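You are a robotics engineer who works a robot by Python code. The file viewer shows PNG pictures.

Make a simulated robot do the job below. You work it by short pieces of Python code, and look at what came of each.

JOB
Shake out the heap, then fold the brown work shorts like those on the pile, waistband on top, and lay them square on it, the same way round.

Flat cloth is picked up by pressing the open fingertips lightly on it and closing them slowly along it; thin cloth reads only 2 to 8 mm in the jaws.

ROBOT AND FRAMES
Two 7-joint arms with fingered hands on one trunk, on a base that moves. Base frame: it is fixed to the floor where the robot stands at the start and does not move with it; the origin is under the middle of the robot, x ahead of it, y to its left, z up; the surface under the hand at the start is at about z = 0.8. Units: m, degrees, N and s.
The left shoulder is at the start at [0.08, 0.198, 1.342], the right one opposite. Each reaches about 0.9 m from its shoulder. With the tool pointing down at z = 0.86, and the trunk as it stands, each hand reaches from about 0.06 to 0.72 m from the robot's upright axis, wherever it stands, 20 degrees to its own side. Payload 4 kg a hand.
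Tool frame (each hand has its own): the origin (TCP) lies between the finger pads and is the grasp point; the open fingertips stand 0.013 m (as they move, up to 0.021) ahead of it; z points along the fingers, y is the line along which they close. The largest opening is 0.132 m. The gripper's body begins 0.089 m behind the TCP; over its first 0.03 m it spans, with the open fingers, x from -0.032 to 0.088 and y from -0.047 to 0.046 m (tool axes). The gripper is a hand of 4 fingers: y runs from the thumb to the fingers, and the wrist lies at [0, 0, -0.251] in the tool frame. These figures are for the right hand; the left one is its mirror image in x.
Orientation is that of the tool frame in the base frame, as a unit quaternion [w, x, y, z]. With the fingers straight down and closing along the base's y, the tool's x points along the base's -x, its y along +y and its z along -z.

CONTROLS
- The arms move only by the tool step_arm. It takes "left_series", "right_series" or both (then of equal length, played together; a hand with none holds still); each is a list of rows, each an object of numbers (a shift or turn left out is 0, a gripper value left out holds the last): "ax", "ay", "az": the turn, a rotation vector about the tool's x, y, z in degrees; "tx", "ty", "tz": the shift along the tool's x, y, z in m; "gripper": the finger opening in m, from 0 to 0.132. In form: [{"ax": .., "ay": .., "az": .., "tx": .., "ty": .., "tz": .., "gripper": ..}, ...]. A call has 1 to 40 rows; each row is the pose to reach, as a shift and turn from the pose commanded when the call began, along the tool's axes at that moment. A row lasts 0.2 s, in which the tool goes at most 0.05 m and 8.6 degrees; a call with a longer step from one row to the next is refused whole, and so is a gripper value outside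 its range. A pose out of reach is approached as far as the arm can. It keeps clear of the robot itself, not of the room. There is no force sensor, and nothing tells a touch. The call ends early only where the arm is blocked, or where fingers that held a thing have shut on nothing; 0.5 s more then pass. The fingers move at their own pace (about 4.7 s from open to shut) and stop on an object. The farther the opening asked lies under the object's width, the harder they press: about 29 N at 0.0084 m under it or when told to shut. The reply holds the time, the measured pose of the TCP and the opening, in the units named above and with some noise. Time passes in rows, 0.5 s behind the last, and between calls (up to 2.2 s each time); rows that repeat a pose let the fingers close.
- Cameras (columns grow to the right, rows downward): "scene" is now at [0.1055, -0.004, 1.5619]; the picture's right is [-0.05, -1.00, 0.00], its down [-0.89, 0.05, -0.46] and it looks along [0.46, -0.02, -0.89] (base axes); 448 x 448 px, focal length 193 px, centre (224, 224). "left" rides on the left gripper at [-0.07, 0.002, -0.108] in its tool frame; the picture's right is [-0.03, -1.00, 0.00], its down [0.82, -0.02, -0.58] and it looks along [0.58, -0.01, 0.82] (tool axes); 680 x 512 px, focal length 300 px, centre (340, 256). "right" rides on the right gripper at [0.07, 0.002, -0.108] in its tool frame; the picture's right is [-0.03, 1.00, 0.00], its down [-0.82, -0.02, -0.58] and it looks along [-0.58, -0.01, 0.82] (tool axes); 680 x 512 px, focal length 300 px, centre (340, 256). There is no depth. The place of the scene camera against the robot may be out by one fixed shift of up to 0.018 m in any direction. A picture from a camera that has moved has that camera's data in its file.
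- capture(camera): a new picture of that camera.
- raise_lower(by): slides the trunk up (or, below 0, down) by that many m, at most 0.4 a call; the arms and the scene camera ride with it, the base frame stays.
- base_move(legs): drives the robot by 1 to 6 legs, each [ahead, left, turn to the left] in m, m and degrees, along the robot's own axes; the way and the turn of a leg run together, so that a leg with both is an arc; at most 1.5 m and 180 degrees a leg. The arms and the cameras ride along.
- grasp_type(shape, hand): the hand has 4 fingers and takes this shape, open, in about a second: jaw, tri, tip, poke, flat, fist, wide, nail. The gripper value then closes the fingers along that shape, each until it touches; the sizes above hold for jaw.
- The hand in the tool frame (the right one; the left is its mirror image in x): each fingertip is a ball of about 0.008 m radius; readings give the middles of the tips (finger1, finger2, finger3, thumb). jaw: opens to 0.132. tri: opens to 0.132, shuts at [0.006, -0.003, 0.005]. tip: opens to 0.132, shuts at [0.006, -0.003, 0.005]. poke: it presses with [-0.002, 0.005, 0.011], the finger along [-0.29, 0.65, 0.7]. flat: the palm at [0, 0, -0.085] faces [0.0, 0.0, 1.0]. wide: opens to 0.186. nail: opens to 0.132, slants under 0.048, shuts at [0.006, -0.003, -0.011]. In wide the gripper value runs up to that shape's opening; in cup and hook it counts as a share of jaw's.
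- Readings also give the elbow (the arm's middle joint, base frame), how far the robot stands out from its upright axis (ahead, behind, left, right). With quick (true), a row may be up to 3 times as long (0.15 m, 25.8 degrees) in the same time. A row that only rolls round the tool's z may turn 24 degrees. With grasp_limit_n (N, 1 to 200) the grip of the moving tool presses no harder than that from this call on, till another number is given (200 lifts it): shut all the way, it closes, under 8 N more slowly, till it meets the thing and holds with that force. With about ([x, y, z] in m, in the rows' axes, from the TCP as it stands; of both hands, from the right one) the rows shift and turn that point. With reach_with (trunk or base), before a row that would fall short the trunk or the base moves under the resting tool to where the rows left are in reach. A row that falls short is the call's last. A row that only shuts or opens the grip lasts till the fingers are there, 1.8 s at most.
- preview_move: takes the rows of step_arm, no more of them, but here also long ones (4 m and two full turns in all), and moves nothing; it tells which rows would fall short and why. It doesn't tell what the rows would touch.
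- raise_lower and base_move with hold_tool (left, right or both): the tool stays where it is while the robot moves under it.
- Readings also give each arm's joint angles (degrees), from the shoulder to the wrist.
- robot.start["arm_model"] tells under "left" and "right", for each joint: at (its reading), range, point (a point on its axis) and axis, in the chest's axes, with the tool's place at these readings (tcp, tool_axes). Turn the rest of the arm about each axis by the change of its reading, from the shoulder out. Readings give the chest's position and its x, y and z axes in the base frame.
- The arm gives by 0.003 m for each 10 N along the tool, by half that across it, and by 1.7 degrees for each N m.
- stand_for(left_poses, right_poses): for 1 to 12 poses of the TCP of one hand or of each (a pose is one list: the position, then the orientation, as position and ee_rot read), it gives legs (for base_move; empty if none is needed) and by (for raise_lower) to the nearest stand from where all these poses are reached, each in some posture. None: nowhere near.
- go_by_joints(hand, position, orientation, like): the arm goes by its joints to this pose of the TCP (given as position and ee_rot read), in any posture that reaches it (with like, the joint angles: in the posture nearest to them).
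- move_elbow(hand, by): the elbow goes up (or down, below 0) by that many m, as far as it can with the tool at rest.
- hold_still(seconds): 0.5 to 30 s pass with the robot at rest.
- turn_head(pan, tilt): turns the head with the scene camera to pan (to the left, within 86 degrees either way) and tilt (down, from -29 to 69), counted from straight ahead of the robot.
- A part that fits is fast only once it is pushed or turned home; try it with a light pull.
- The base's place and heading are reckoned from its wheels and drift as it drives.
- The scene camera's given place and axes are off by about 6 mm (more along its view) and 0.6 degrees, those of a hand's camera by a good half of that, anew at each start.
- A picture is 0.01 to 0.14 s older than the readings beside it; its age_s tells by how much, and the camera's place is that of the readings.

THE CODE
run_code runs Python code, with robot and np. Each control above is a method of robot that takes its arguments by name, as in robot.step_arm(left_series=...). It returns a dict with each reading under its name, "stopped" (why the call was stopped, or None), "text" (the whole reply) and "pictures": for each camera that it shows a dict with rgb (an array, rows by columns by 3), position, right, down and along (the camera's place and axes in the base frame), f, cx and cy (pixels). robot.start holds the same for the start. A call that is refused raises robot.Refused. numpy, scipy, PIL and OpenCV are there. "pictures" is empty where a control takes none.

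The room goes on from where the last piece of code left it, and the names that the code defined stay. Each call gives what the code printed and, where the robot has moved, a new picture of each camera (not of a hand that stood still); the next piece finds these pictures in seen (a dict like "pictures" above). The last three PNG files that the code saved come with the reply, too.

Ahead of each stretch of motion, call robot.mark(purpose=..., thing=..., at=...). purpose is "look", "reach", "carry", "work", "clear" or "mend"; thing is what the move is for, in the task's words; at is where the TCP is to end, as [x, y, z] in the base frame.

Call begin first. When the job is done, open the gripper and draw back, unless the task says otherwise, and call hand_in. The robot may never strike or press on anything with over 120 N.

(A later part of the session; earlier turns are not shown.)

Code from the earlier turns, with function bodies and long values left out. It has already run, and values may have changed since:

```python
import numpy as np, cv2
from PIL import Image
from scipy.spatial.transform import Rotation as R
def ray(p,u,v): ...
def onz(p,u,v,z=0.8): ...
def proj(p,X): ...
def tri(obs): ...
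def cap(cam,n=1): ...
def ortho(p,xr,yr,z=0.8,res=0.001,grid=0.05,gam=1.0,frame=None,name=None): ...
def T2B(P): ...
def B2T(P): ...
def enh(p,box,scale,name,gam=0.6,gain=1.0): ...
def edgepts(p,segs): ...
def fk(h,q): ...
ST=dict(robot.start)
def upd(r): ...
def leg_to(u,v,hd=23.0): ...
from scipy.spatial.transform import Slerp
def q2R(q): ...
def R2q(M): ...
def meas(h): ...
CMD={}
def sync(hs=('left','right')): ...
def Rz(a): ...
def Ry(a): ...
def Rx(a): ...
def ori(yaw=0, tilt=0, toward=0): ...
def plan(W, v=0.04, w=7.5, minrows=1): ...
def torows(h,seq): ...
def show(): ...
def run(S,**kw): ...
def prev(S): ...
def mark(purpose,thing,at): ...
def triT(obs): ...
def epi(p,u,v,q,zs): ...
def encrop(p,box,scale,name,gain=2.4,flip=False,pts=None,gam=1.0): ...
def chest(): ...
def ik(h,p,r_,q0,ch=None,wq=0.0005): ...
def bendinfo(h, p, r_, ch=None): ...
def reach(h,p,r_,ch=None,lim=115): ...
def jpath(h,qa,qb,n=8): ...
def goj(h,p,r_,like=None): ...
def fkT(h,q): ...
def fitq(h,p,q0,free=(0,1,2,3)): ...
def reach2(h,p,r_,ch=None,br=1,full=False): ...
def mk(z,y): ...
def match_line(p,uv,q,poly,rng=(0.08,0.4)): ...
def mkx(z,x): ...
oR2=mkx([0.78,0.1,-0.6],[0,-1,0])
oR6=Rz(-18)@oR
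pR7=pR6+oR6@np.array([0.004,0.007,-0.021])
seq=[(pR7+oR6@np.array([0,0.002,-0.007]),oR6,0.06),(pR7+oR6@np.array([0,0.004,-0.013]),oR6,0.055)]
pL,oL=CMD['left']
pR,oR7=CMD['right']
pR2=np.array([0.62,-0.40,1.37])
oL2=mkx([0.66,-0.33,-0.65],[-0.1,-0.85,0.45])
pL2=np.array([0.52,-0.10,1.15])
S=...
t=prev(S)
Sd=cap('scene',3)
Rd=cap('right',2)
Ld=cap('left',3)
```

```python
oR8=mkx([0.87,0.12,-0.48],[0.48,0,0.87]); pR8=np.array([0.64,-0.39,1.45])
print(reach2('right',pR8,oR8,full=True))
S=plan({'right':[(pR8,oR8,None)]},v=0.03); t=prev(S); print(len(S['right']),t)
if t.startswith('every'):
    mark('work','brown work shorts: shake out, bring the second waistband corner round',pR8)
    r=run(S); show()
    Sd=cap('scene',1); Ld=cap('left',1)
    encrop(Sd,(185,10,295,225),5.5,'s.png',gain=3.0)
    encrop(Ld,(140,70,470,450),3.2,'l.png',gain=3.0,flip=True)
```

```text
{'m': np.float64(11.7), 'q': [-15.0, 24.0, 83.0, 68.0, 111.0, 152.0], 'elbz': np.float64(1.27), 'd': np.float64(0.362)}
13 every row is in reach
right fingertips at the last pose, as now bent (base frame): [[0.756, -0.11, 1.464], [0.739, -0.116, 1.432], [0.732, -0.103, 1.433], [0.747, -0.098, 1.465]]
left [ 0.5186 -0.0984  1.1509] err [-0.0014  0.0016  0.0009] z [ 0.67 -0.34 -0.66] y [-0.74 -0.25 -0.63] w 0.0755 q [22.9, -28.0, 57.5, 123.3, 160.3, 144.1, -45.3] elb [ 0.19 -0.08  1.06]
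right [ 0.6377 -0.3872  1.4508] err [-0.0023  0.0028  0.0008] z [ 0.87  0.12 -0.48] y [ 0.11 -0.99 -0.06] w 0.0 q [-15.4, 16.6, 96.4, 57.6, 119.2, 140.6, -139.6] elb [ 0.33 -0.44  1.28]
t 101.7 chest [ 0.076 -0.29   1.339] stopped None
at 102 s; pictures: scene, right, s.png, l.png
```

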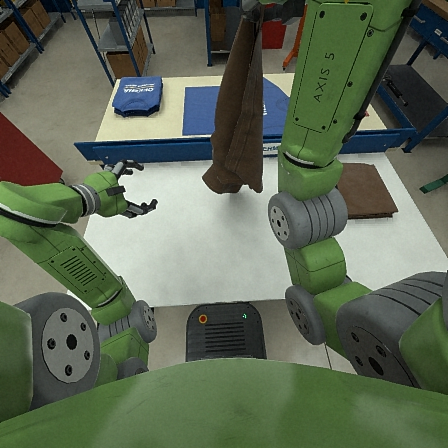

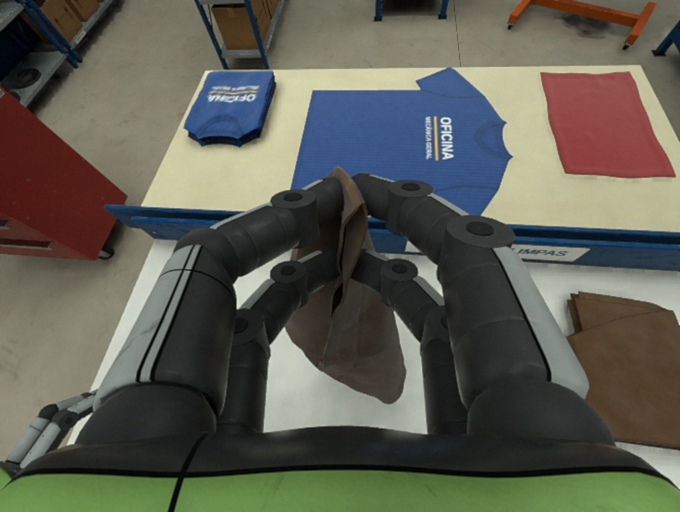

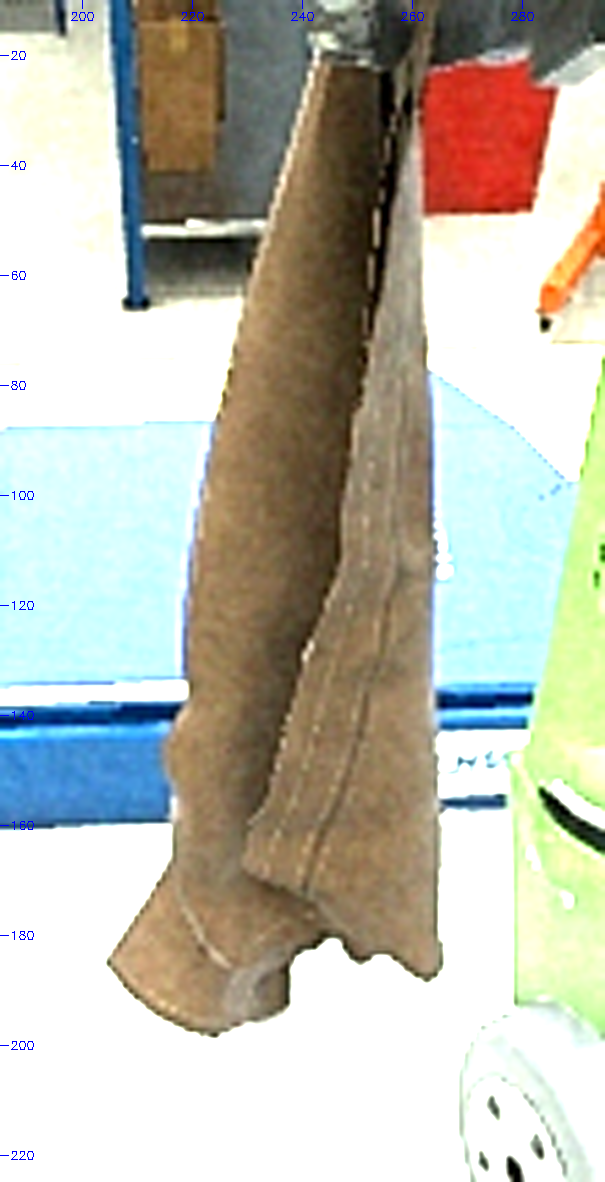

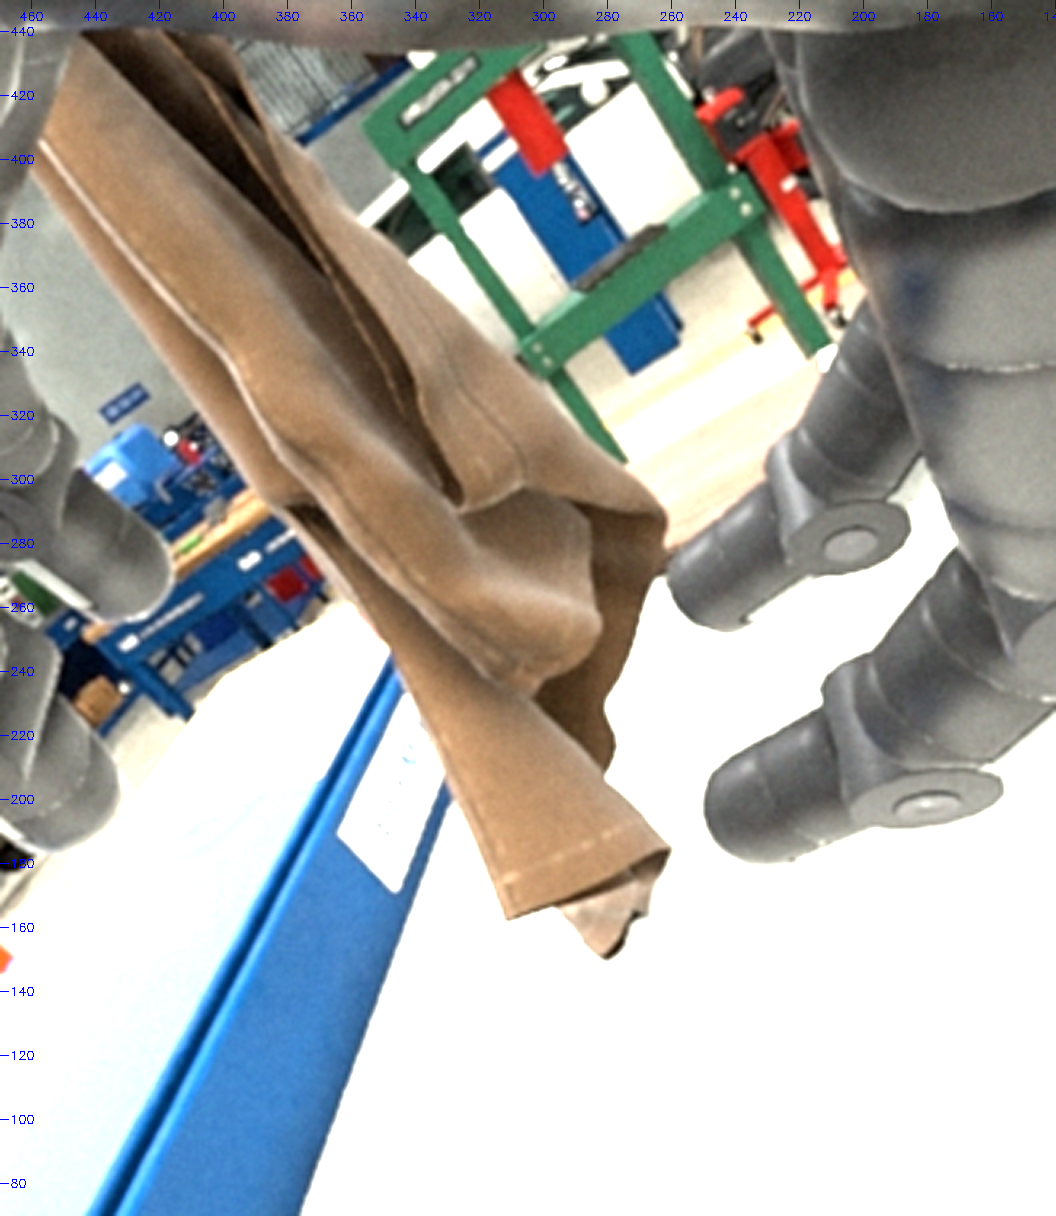

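```python
ims=[]
for i in range(4):
    Se=cap('scene',1); Le=cap('left',1)
    encrop(Se,(205,100,275,200),5,'a.png',gain=3.0); a=np.array(Image.open('a.png'))
    encrop(Le,(270,260,395,385),4,'a.png',gain=3.0,flip=True); b=np.array(Image.open('a.png'))
    ims.append(np.hstack([a,b]))
Image.fromarray(np.vstack([np.hstack(ims[:2]),np.hstack(ims[2:])])).save('m.png')
Rp=cap('right',4); encrop(Rp,(545,270,680,470),6,'pile.png',gain=2.4)
```

```text
at 108 s; pictures: a.png, m.png, pile.png
```

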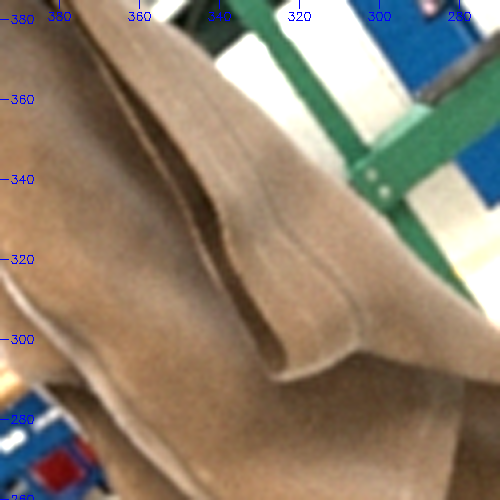

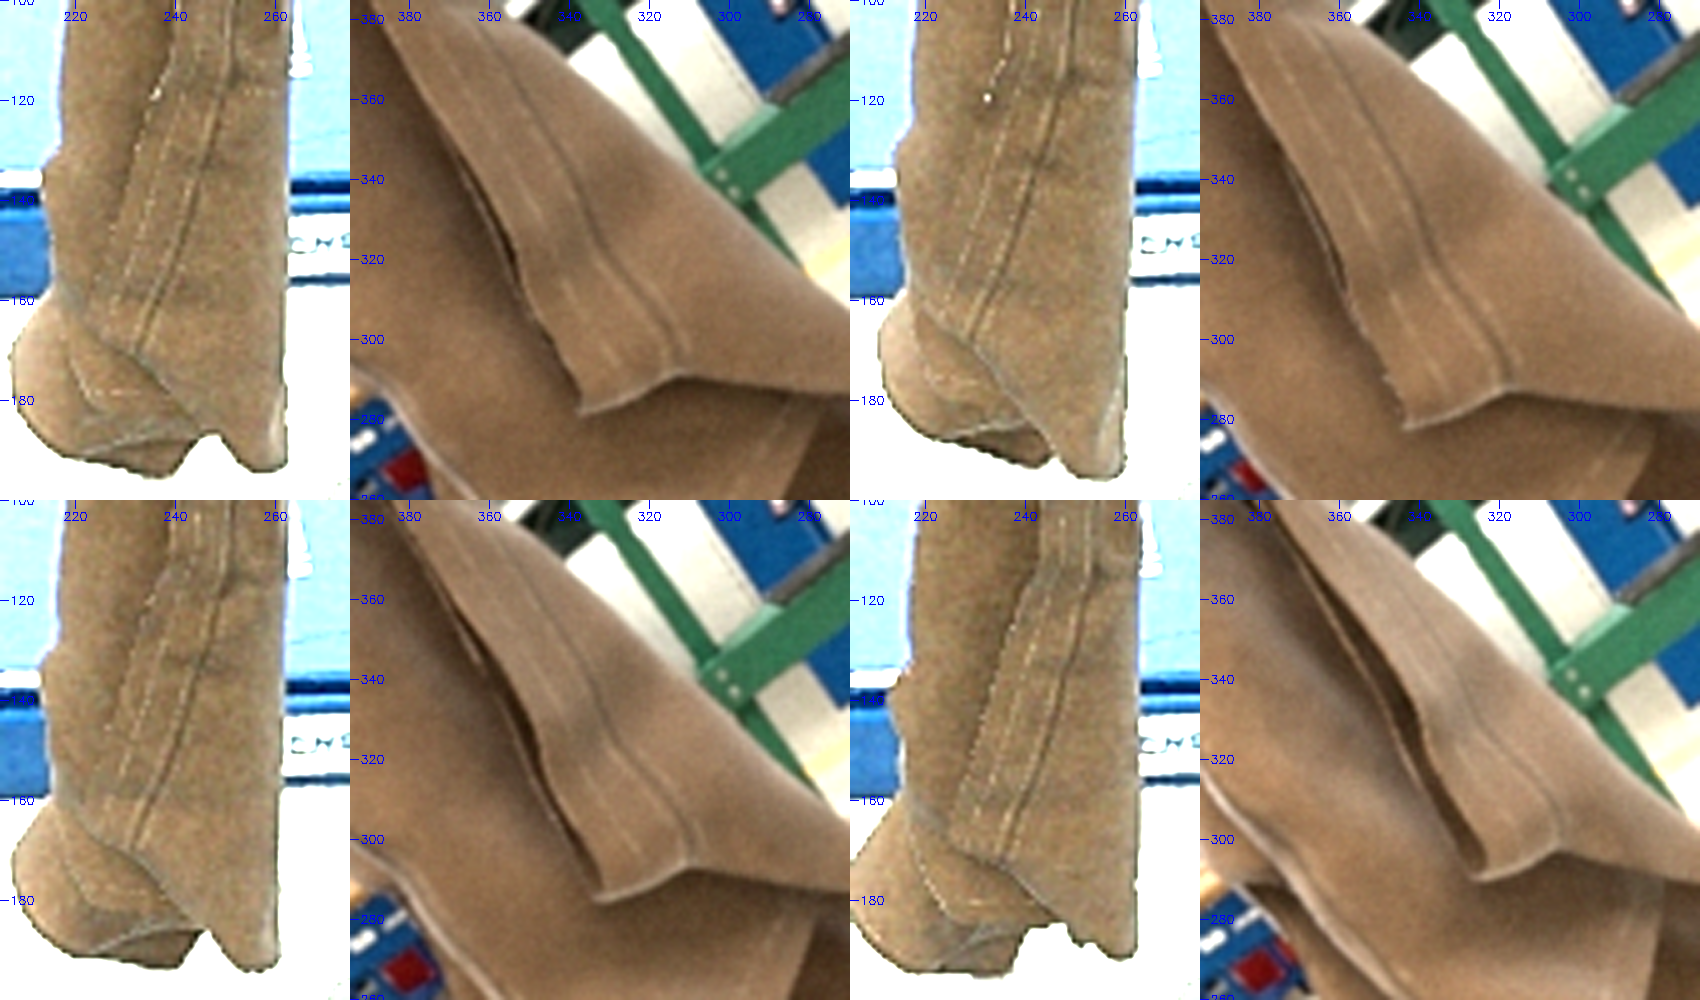

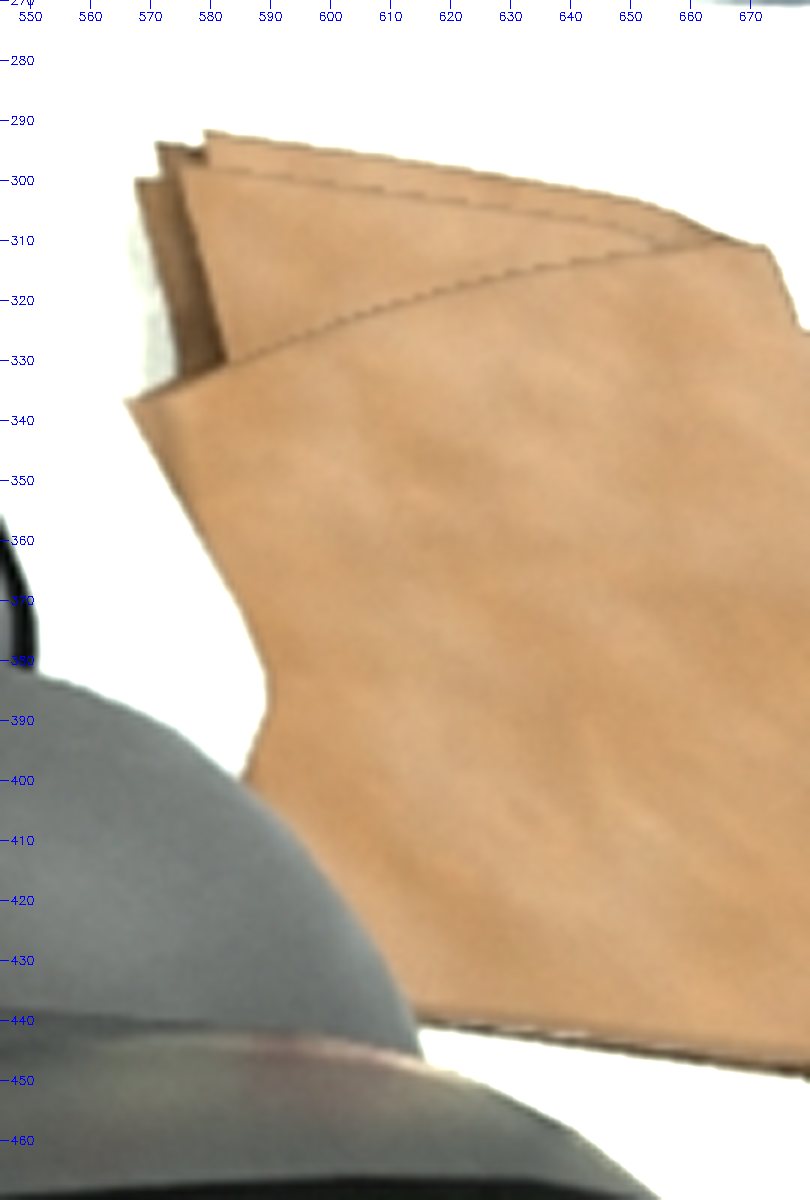

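```python
r=upd(robot.hold_still(seconds=6))
Se=cap('scene',1); Le=cap('left',1)
encrop(Se,(205,100,275,200),11,'s.png',gain=3.0)
encrop(Le,(260,230,420,400),6.5,'l.png',gain=3.0,flip=True)
Se2=cap('scene',1); Le2=cap('left',1)
encrop(Le2,(260,230,420,400),6.5,'l2.png',gain=3.0,flip=True)
```

```text
at 118 s; pictures: scene, s.png, l.png, l2.png
```

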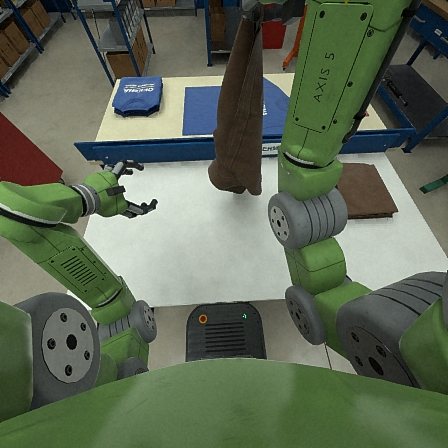

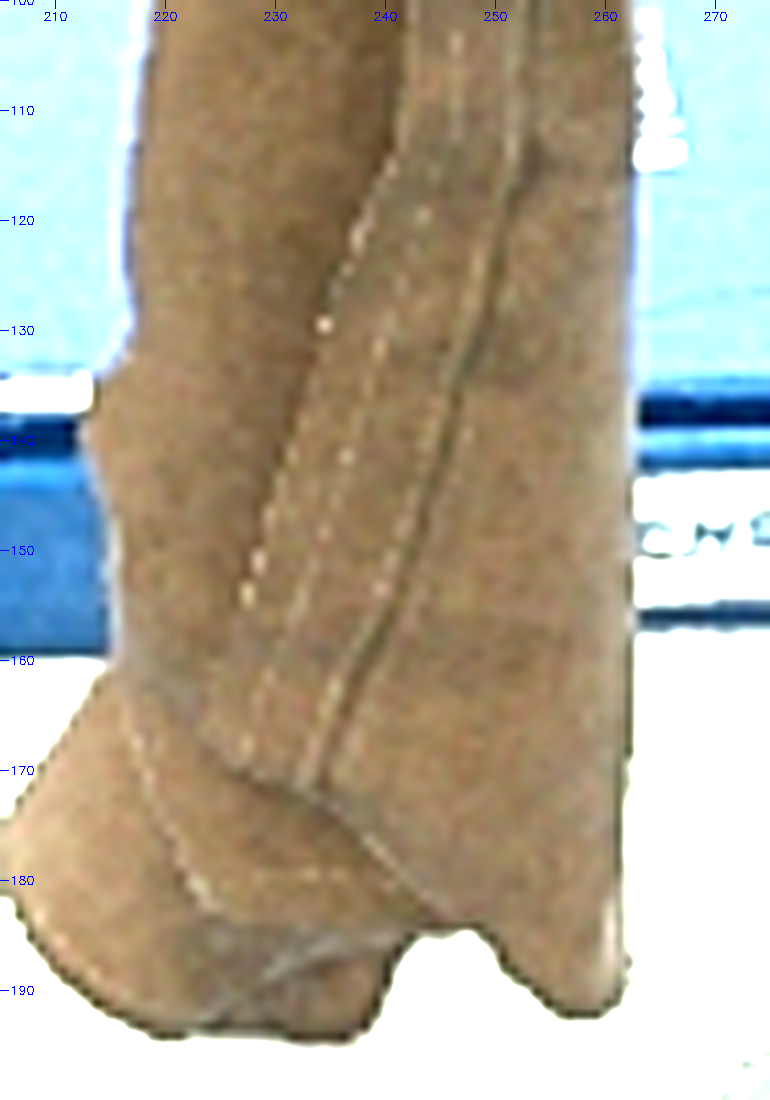

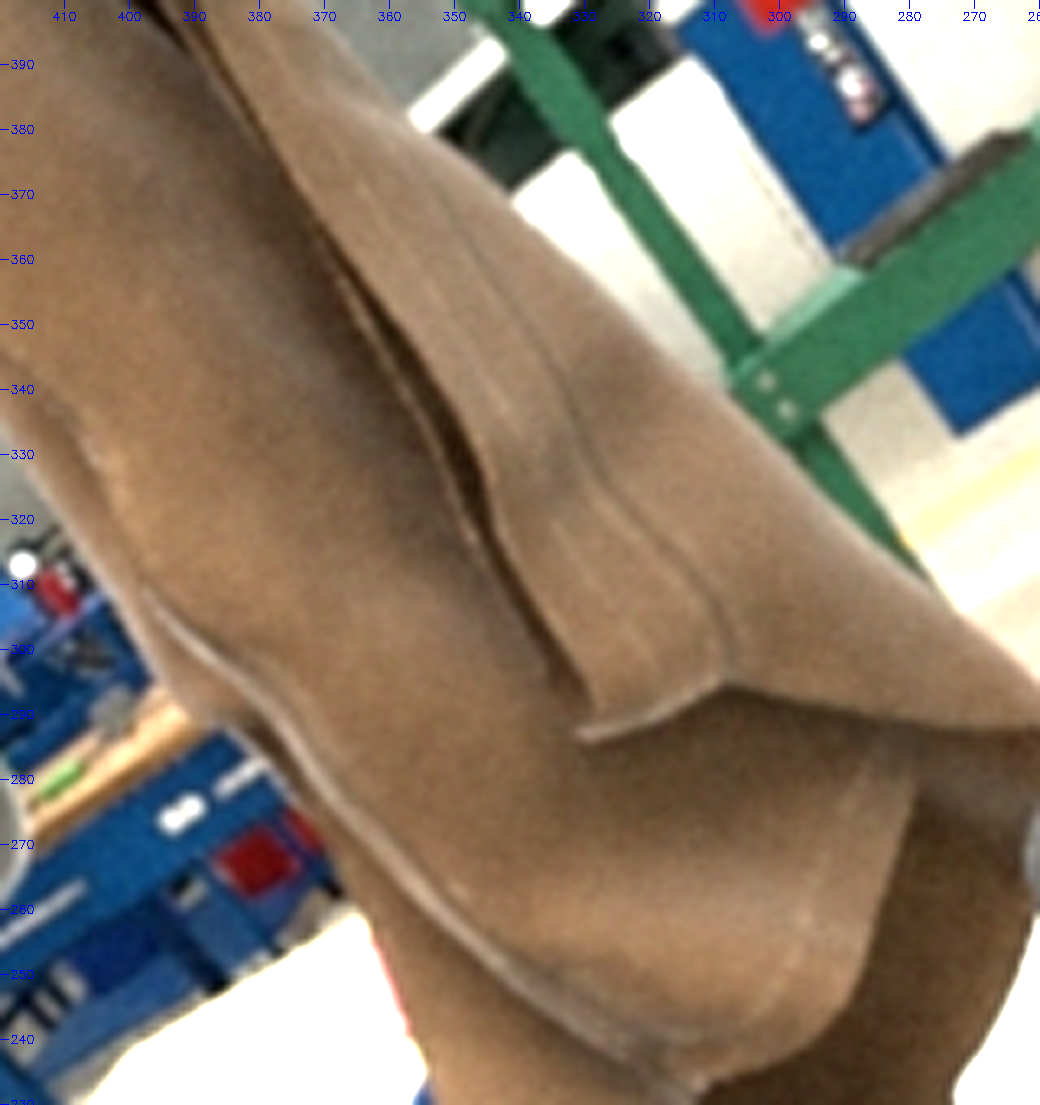

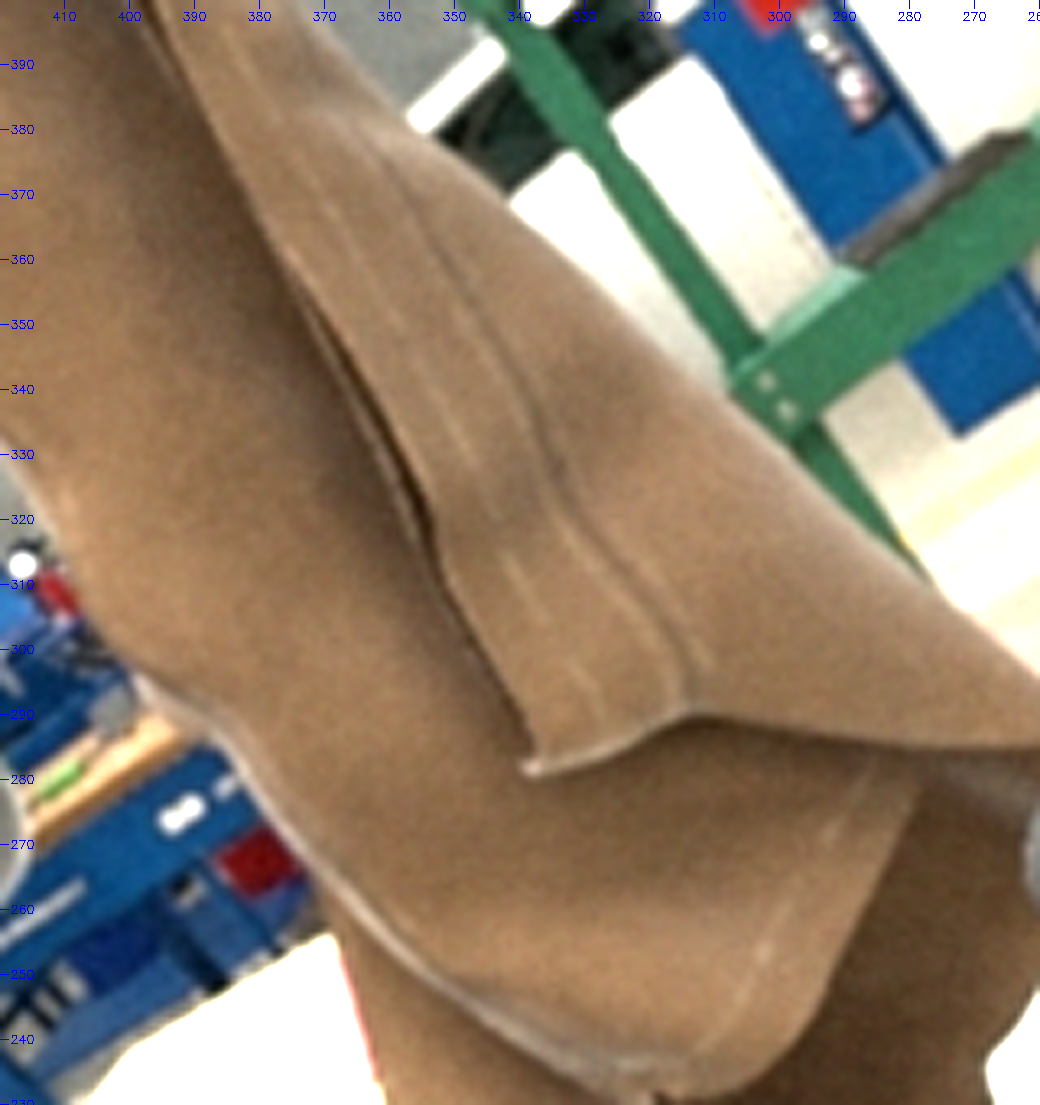

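```python
print('tip',triT([(Se,221.5,166),(Le,332,285)]))
print('seam end',triT([(Se,233,171.5),(Le,309,294.5)]))
for uv in [(343,318),(350,340),(374,372)]: print('top',uv,match_line(Le,uv,Se,[(221.5,166),(228,153),(234,130),(241,114),(242,100)],rng=(0.15,0.6)))
for uv in [(311,307),(328,325),(335,343),(352,370)]: print('seam',uv,match_line(Le,uv,Se,[(233,171.5),(239,158),(246,136),(252,116),(253,100)],rng=(0.15,0.6)))
print('legA ridge',triT([(Se,224,183),(Le,318,237)]))
for uv in [(350,257),(378,289)]: print('ridge',uv,match_line(Le,uv,Se,[(224,183),(218,168),(215,155),(215,140)],rng=(0.15,0.6)))
for uv in [(300,246),(292,268),(286,283)]: print('hemA',uv,match_line(Le,uv,Se,[(226,180),(234,179),(242,180)],rng=(0.15,0.6)))
print('side',match_line(Le,(280,288),Se,[(233,171.5),(245,183)],rng=(0.15,0.6)))
```

```text
tip (array([ 0.6185, -0.3135,  1.1062]), [[-0.1, -0.5], [-1.2, -0.1]])
seam end (array([ 0.6043, -0.3493,  1.0922]), [[0.0, 0.1], [0.2, 0.0]])
top (343, 318) (array([ 0.6103, -0.3261,  1.1458]), np.float64(0.0))
top (350, 340) (array([ 0.6028, -0.3322,  1.1707]), np.float64(0.1))
top (374, 372) (array([ 0.6064, -0.3414,  1.2155]), np.float64(0.1))
seam (311, 307) (array([ 0.5961, -0.3499,  1.1074]), np.float64(0.0))
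seam (328, 325) (array([ 0.6049, -0.3615,  1.1368]), np.float64(0.1))
seam (335, 343) (array([ 0.599 , -0.3648,  1.16  ]), np.float64(0.0))
seam (352, 370) (array([ 0.5984, -0.3715,  1.1984]), np.float64(0.1))
legA ridge (array([ 0.6356, -0.3183,  1.0287]), [[-1.3, -5.2], [-13.8, -0.4]])
ridge (350, 257) (array([ 0.6567, -0.2984,  1.0926]), np.float64(0.0))
ridge (378, 289) (array([ 0.6562, -0.2966,  1.1461]), np.float64(0.0))
hemA (300, 246) (array([ 0.6272, -0.3285,  1.0336]), np.float64(1.4))
hemA (292, 268) (array([ 0.6153, -0.3652,  1.0412]), np.float64(0.0))
hemA (286, 283) (array([ 0.6011, -0.3811,  1.0507]), np.float64(0.5))
side (array([ 0.5925, -0.3889,  1.05  ]), np.float64(0.1))
at 118 s; pictures: none, as the robot has not moved
```

```python
for yaw in (15,25,35):
  for roll in (0,15,25):
    o=Rz(yaw)@oR8@Rz(-roll); q,e1,e2,_=ik('right',[0.62,-0.37,1.42],o,ST['right_joint angles']); print(yaw,roll,np.round(o[:,0],2),np.round(q),round(e1,4),round(e2,1),reach2('right',[0.62,-0.37,1.42],o))
for zd in ([0.4,-0.5,-0.77],[0.3,-0.6,-0.74],[0.2,-0.7,-0.68],[0.5,-0.6,-0.62],[0.15,-0.9,-0.4],[0.4,-0.8,-0.4]):
    o=mk(zd,[-1,0,0]); print(zd,reach2('left',[0.58,-0.32,1.09],o,full=True),reach2('left',[0.58,-0.32,1.09],o,br=-1,full=True))
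# later folding poses, shorts along u with the waistband near me
vc=-0.25
for dz in (0,-0.1):
  ch=(chest()[0]+[0,0,dz],chest()[1])
  for nm,p in (('hemL start',[0.74,vc+0.27,0.81]),('hemL end',[0.74,vc-0.27,0.83]),('waist end',[0.82,vc-0.03,0.85])):
    best=[]
    for br in (1,-1):
        b=max((reach2('left',p,ori(0,tl,tw),ch,br),tl,tw) for tl in (0,15,25,35,45) for tw in (-90,-60,-45,-30,-15,0,20,45)); best.append(np.round(b))
    print(dz,nm,best)
```

```text
15 0 [0.47 0.13 0.88] [  -8.   10.   92.   69.  138.  143. -145.] 0.0 0.0 11.98017203681026
15 15 [0.36 0.36 0.86] [  -8.    9.   94.   68.  140.  142. -159.] 0.0 0.0 11.98017203681026
15 25 [0.27 0.51 0.82] [  -8.    9.   94.   68.  140.  142. -169.] 0.0 0.0 11.98017203681026
25 0 [0.44 0.2  0.88] [  -0.   14.   88.   69.  154.  143. -148.] 0.0 0.0 13.89655611164406
25 15 [0.29 0.42 0.86] [  -0.   12.   90.   67.  155.  142. -163.] 0.0 0.0 13.89655611164406
25 25 [0.18 0.55 0.82] [  -0.   10.   94.   64.  157.  139. -171.] 0.0002 0.2 13.89655611164406
35 0 [0.4  0.28 0.88] [   5.   26.   70.   77.  163.  152. -155.] 0.0 0.0 5.315936044581207
35 15 [0.21 0.46 0.86] [   5.   26.   70.   77.  163.  152. -170.] 0.0 0.0 5.315936044581207
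35 25 [0.08 0.57 0.82] [   3.   21.   74.   79.  163.  145. -171.] 0.0073 5.9 5.315936044581207
[0.4, -0.5, -0.77] {'m': np.float64(19.2), 'q': [-17.0, 10.0, 19.0, 118.0, 145.0, 145.0], 'elbz': np.float64(1.04), 'd': np.float64(0.343)} {'m': np.float64(36.4), 'q': [-17.0, -13.0, 58.0, 92.0, 67.0, -128.0], 'elbz': np.float64(1.08), 'd': np.float64(0.343)}
[0.3, -0.6, -0.74] {'m': np.float64(10.2), 'q': [-12.0, 24.0, -5.0, 127.0, 154.0, 149.0], 'elbz': np.float64(1.04), 'd': np.float64(0.361)} {'m': np.float64(35.4), 'q': [-12.0, -12.0, 60.0, 87.0, 78.0, -129.0], 'elbz': np.float64(1.09), 'd': np.float64(0.361)}
[0.2, -0.7, -0.68] {'m': np.float64(-4.3), 'q': [-7.0, 24.0, -3.0, 122.0, 168.0, 145.0], 'elbz': np.float64(1.04), 'd': np.float64(0.384)} {'m': np.float64(35.2), 'q': [-7.0, -10.0, 59.0, 81.0, 90.0, -129.0], 'elbz': np.float64(1.09), 'd': np.float64(0.384)}
[0.5, -0.6, -0.62] {'m': np.float64(-1.7), 'q': [-14.0, 12.0, 0.0, 133.0, 166.0, 122.0], 'elbz': np.float64(1.02), 'd': np.float64(0.32)} {'m': np.float64(43.8), 'q': [-14.0, -19.0, 50.0, 103.0, 62.0, -109.0], 'elbz': np.float64(1.06), 'd': np.float64(0.32)}
[0.15, -0.9, -0.4] {'m': np.float64(13.5), 'q': [1.0, -25.0, 80.0, 55.0, -150.0, 109.0], 'elbz': np.float64(1.12), 'd': np.float64(0.413)} {'m': np.float64(47.8), 'q': [1.0, -9.0, 46.0, 84.0, 104.0, -116.0], 'elbz': np.float64(1.06), 'd': np.float64(0.413)}
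[0.4, -0.8, -0.4] {'m': np.float64(12.9), 'q': [-3.0, -41.0, 82.0, 72.0, -151.0, 88.0], 'elbz': np.float64(1.11), 'd': np.float64(0.353)} {'m': np.float64(47.3), 'q': [-3.0, -19.0, 45.0, 99.0, 83.0, -98.0], 'elbz': np.float64(1.04), 'd': np.float64(0.353)}
0 hemL start [array([40., 45., 45.]), array([71., 45.,  0.])]
0 hemL end [array([  6.,  45., -30.]), array([ 31.,  45., -30.])]
0 waist end [array([37., 45., 20.]), array([ 56.,  45., -15.])]
-0.1 hemL start [array([42., 45., 45.]), array([ 72.,  45., -30.])]
-0.1 hemL end [array([36., 45.,  0.]), array([ 63.,  45., -30.])]
-0.1 waist end [array([41., 45., 20.]), array([ 71.,  45., -30.])]
at 118 s; pictures: none, as the robot has not moved
```

```python
oR9=Rz(25)@oR8@Rz(-15); pR9=np.array([0.62,-0.37,1.42])
oL9=mk([0.42,-0.5,-0.75],[-0.85,-0.5,0]); pL9=np.array([0.525,-0.225,1.16])
print(reach2('left',pL9,oL9,full=True))
N=12; seq={'right':[],'left':[]}
slR=Slerp([0,1],R.from_matrix([CMD['right'][1],oR9])); slL=Slerp([0,1],R.from_matrix([CMD['left'][1],oL9]))
for i in range(1,N+1):
    s=i/N; e=s*s*(3-2*s); pz=CMD['right'][0]+(pR9-CMD['right'][0])*np.array([e,e,s**4])
    seq['right'].append((pz,slR(e).as_matrix(),None)); seq['left'].append((CMD['left'][0]+(pL9-CMD['left'][0])*e,slL(e).as_matrix(),0.045))
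t=prev(seq); print(t)
if t.startswith('every'):
    mark('reach','left corner of the waistband',[0.58,-0.33,1.09])
    r=run(seq); show()
```

```text
{'m': np.float64(13.4), 'q': [-1.0, -30.0, 79.0, 98.0, 150.0, 151.0], 'elbz': np.float64(1.11), 'd': np.float64(0.262)}
every row is in reach
left fingertips at the last pose, as now bent (base frame): [[0.537, -0.033, 1.141], [0.558, -0.05, 1.165], [0.608, 0.028, 1.173], [0.585, 0.044, 1.148]]
right fingertips at the last pose, as now bent (base frame): [[0.725, -0.088, 1.435], [0.721, -0.106, 1.404], [0.708, -0.099, 1.401], [0.713, -0.084, 1.434]]
left [ 0.5235 -0.2236  1.161 ] err [-0.0015  0.0014  0.001 ] z [ 0.43 -0.5  -0.75] y [-0.82 -0.56 -0.09] w 0.0445 q [-0.3, -22.1, 68.8, 105.4, 142.5, 161.2, -12.7] elb [ 0.24 -0.09  1.1 ]
right [ 0.6168 -0.3685  1.4212] err [-0.0032  0.0015  0.0012] z [ 0.73  0.48 -0.48] y [ 0.61 -0.77  0.17] w 0.0 q [-0.6, 15.7, 84.2, 73.2, 150.5, 148.5, -166.0] elb [ 0.36 -0.49  1.25]
t 123.3 chest [ 0.076 -0.29   1.342] stopped None
at 123 s; pictures: scene, right, left
```

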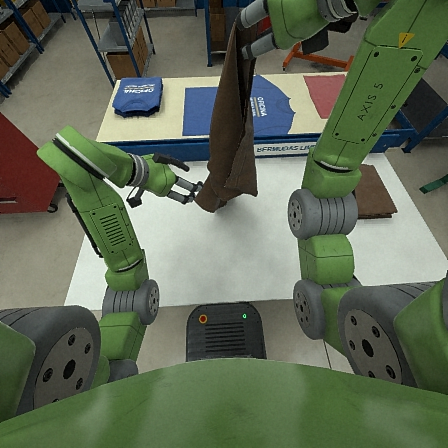

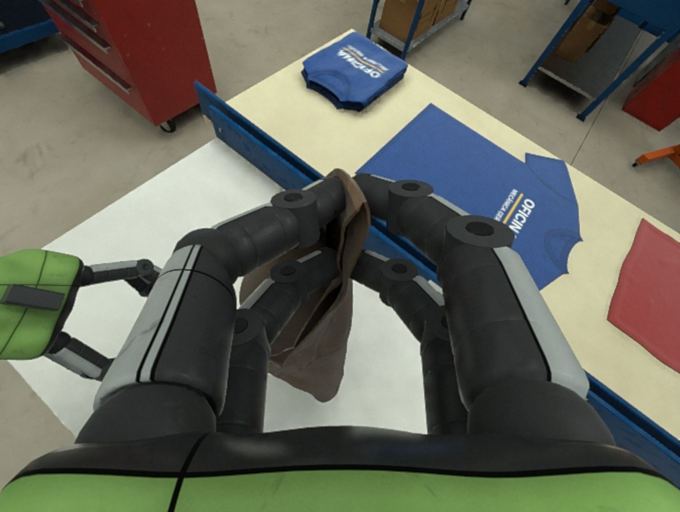

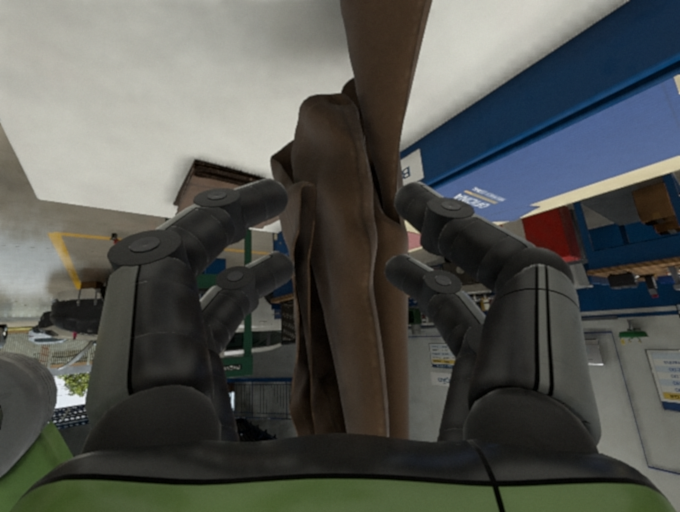

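```python
Se=cap('scene',1); Le=cap('left',1); Re=cap('right',1)
encrop(Se,(190,100,270,215),10,'s.png',gain=3.0)
encrop(Le,(250,70,430,400),3.5,'l.png',gain=3.0,flip=True)
Le2=cap('left',1)
encrop(Le2,(250,70,430,400),3.5,'l2.png',gain=3.0,flip=True)
```

```text
at 127 s; pictures: s.png, l.png, l2.png
```

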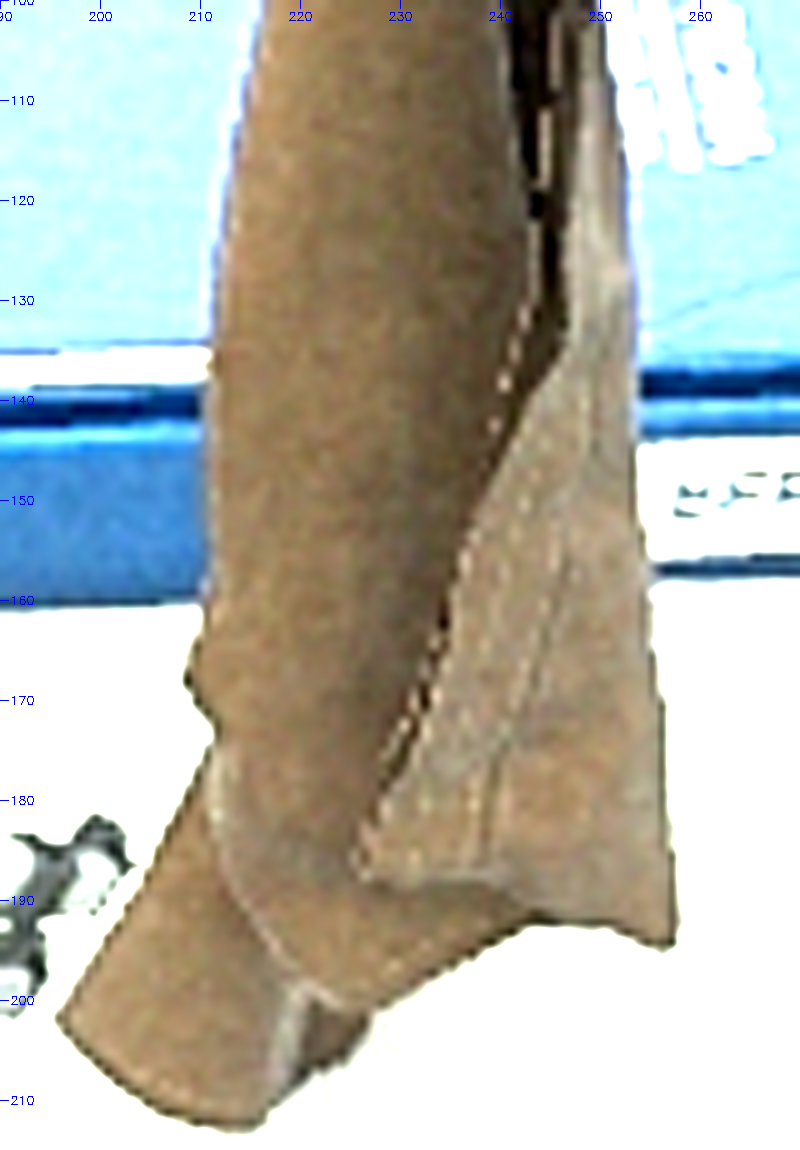

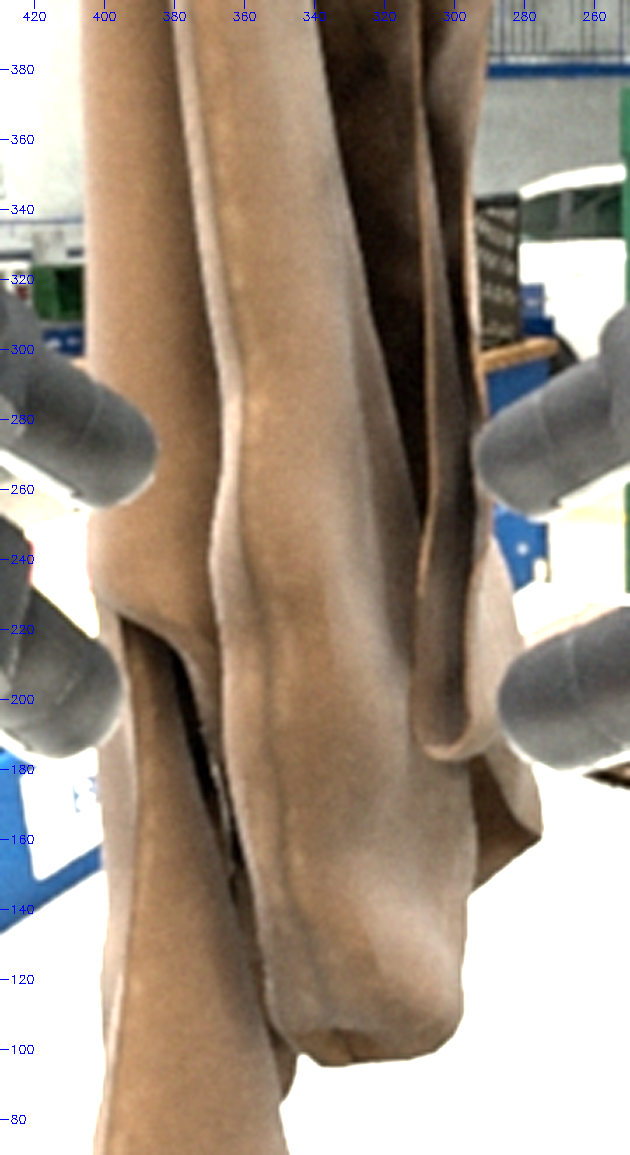

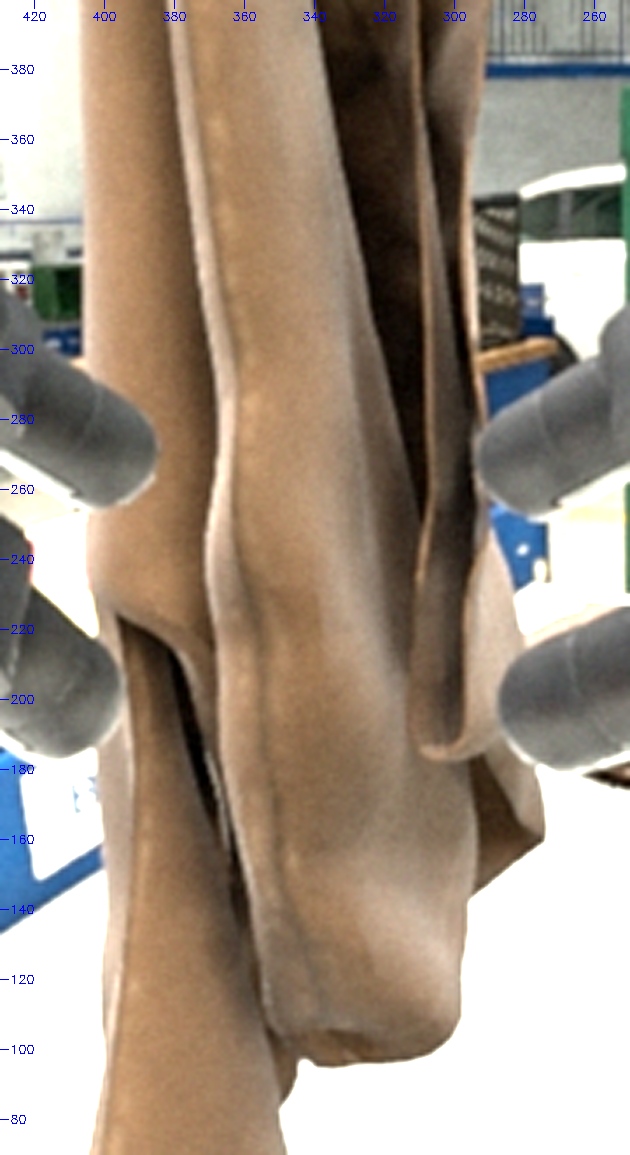

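```python
print('tip',triT([(Se,225.5,187.5),(Le,304,184)]))
topS=[(225.5,187),(229,178),(233,168),(236,156),(241,143),(246,135)]
for uv in [(297,200),(295,235),(295,280),(297,340)]: print('near top',uv,match_line(Le,uv,Se,topS,rng=(0.1,0.5)))
farS=[(225.5,185),(228,177),(232,167),(236,153),(240,140),(243,128)]
for uv in [(311,200),(309,240),(307,280),(309,340)]: print('far top',uv,match_line(Le,uv,Se,farS,rng=(0.1,0.5)))
print('seam end',triT([(Se,238.5,187.5),(Le,291,186)]))
print('hip',triT([(Se,257,194),(Le,275,163)]))
for uv in [(351,115),(362,180),(367,240),(362,290),(372,340)]: print('A ridge',uv,match_line(Le,uv,Se,[(220,198),(214,190),(211,178),(211,160),(211,135),(214,110)],rng=(0.1,0.5)))
print('A hem',triT([(Se,226,201),(Le,310,98)]), match_line(Le,(298,130),Se,[(226,201),(243,192)],rng=(0.1,0.5)))
```

```text
tip (array([ 0.5609, -0.3229,  1.0778]), [[-0.1, -0.8], [-2.4, -2.1]])
near top (297, 200) (array([ 0.5576, -0.3261,  1.0932]), np.float64(0.0))
near top (295, 235) (array([ 0.5584, -0.3332,  1.1209]), np.float64(0.0))
near top (295, 280) (array([ 0.5623, -0.3435,  1.1559]), np.float64(0.0))
near top (297, 340) (array([ 0.5669, -0.3523,  1.2036]), np.float64(0.1))
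far top (311, 200) (array([ 0.5717, -0.3274,  1.0898]), np.float64(0.0))
far top (309, 240) (array([ 0.5723, -0.3348,  1.123 ]), np.float64(0.0))
far top (307, 280) (array([ 0.5735, -0.3433,  1.1556]), np.float64(0.0))
far top (309, 340) (array([ 0.5787, -0.3535,  1.2045]), np.float64(0.0))
seam end (array([ 0.5723, -0.3664,  1.058 ]), [[-0.1, -0.5], [-1.2, -1.0]])
hip (array([ 0.5902, -0.4401,  0.9899]), [[-0.0, -0.1], [-0.3, -0.2]])
A ridge (351, 115) (array([ 0.5887, -0.286 ,  1.0279]), np.float64(0.0))
A ridge (362, 180) (array([ 0.588 , -0.2794,  1.0897]), np.float64(0.1))
A ridge (367, 240) (array([ 0.5899, -0.2823,  1.1359]), np.float64(0.0))
A ridge (362, 290) (array([ 0.5828, -0.2844,  1.1722]), np.float64(0.1))
A ridge (372, 340) (array([ 0.5896, -0.2864,  1.2061]), np.float64(0.1))
A hem (array([ 0.5733, -0.3266,  0.9848]), [[0.0, -0.8], [-2.3, -2.6]]) (array([ 0.5807, -0.3606,  0.9972]), np.float64(0.0))
at 127 s; pictures: none, as the robot has not moved
```

```python
oLB=mk([0.35,-0.55,-0.76],[-0.975,-0.2,0]); print(np.round(oLB,2))
P1=np.array([0.543,-0.283,1.128]); P2=np.array([0.563,-0.305,1.120])
print(reach2('left',P1,oLB,full=True),reach2('left',P2,oLB,full=True),reach2('left',[0.569,-0.346,1.101],oLB,full=True))
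S=plan({'left':[(P1,oLB,0.03),(P2,oLB,0.03)]},v=[0.022,0.012]); t=prev(S); print(len(S['left']),t)
if t.startswith('every'):
    mark('reach','left corner of the waistband',[0.569,-0.346,1.101])
    r=run(S); show()
    Se=cap('scene',1); Le=cap('left',1)
    encrop(Se,(190,100,270,215),10,'s.png',gain=3.0)
    encrop(Le,(250,70,430,400),3.5,'l.png',gain=3.0,flip=True)
```

```text
[[ 0.16 -0.92  0.35]
 [-0.76 -0.34 -0.55]
 [ 0.63 -0.18 -0.76]]
{'m': np.float64(13.9), 'q': [-9.0, -12.0, 56.0, 103.0, 150.0, 150.0], 'elbz': np.float64(1.08), 'd': np.float64(0.303)} {'m': np.float64(15.0), 'q': [-12.0, -2.0, 43.0, 106.0, 149.0, 149.0], 'elbz': np.float64(1.07), 'd': np.float64(0.328)} {'m': np.float64(17.0), 'q': [-19.0, 12.0, 18.0, 118.0, 147.0, 146.0], 'elbz': np.float64(1.05), 'd': np.float64(0.348)}
6 every row is in reach
left fingertips at the last pose, as now bent (base frame): [[0.609, -0.071, 1.1], [0.625, -0.094, 1.123], [0.668, -0.053, 1.134], [0.651, -0.03, 1.111]]
left [ 0.5618 -0.3041  1.1215] err [-0.0012  0.0009  0.0015] z [ 0.35 -0.55 -0.76] y [-0.92 -0.34 -0.18] w 0.0283 q [-12.5, -7.6, 52.3, 100.9, 151.5, 144.9, -9.0] elb [ 0.27 -0.12  1.08]
right [ 0.6175 -0.3686  1.4209] err [-0.0025  0.0014  0.0009] z [ 0.74  0.47 -0.48] y [ 0.61 -0.77  0.18] w 0.0 q [-0.7, 15.4, 84.0, 73.7, 150.5, 148.1, -165.8] elb [ 0.36 -0.49  1.24]
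t 128.7 chest [ 0.077 -0.29   1.342] stopped None
at 129 s; pictures: scene, left, s.png, l.png
```

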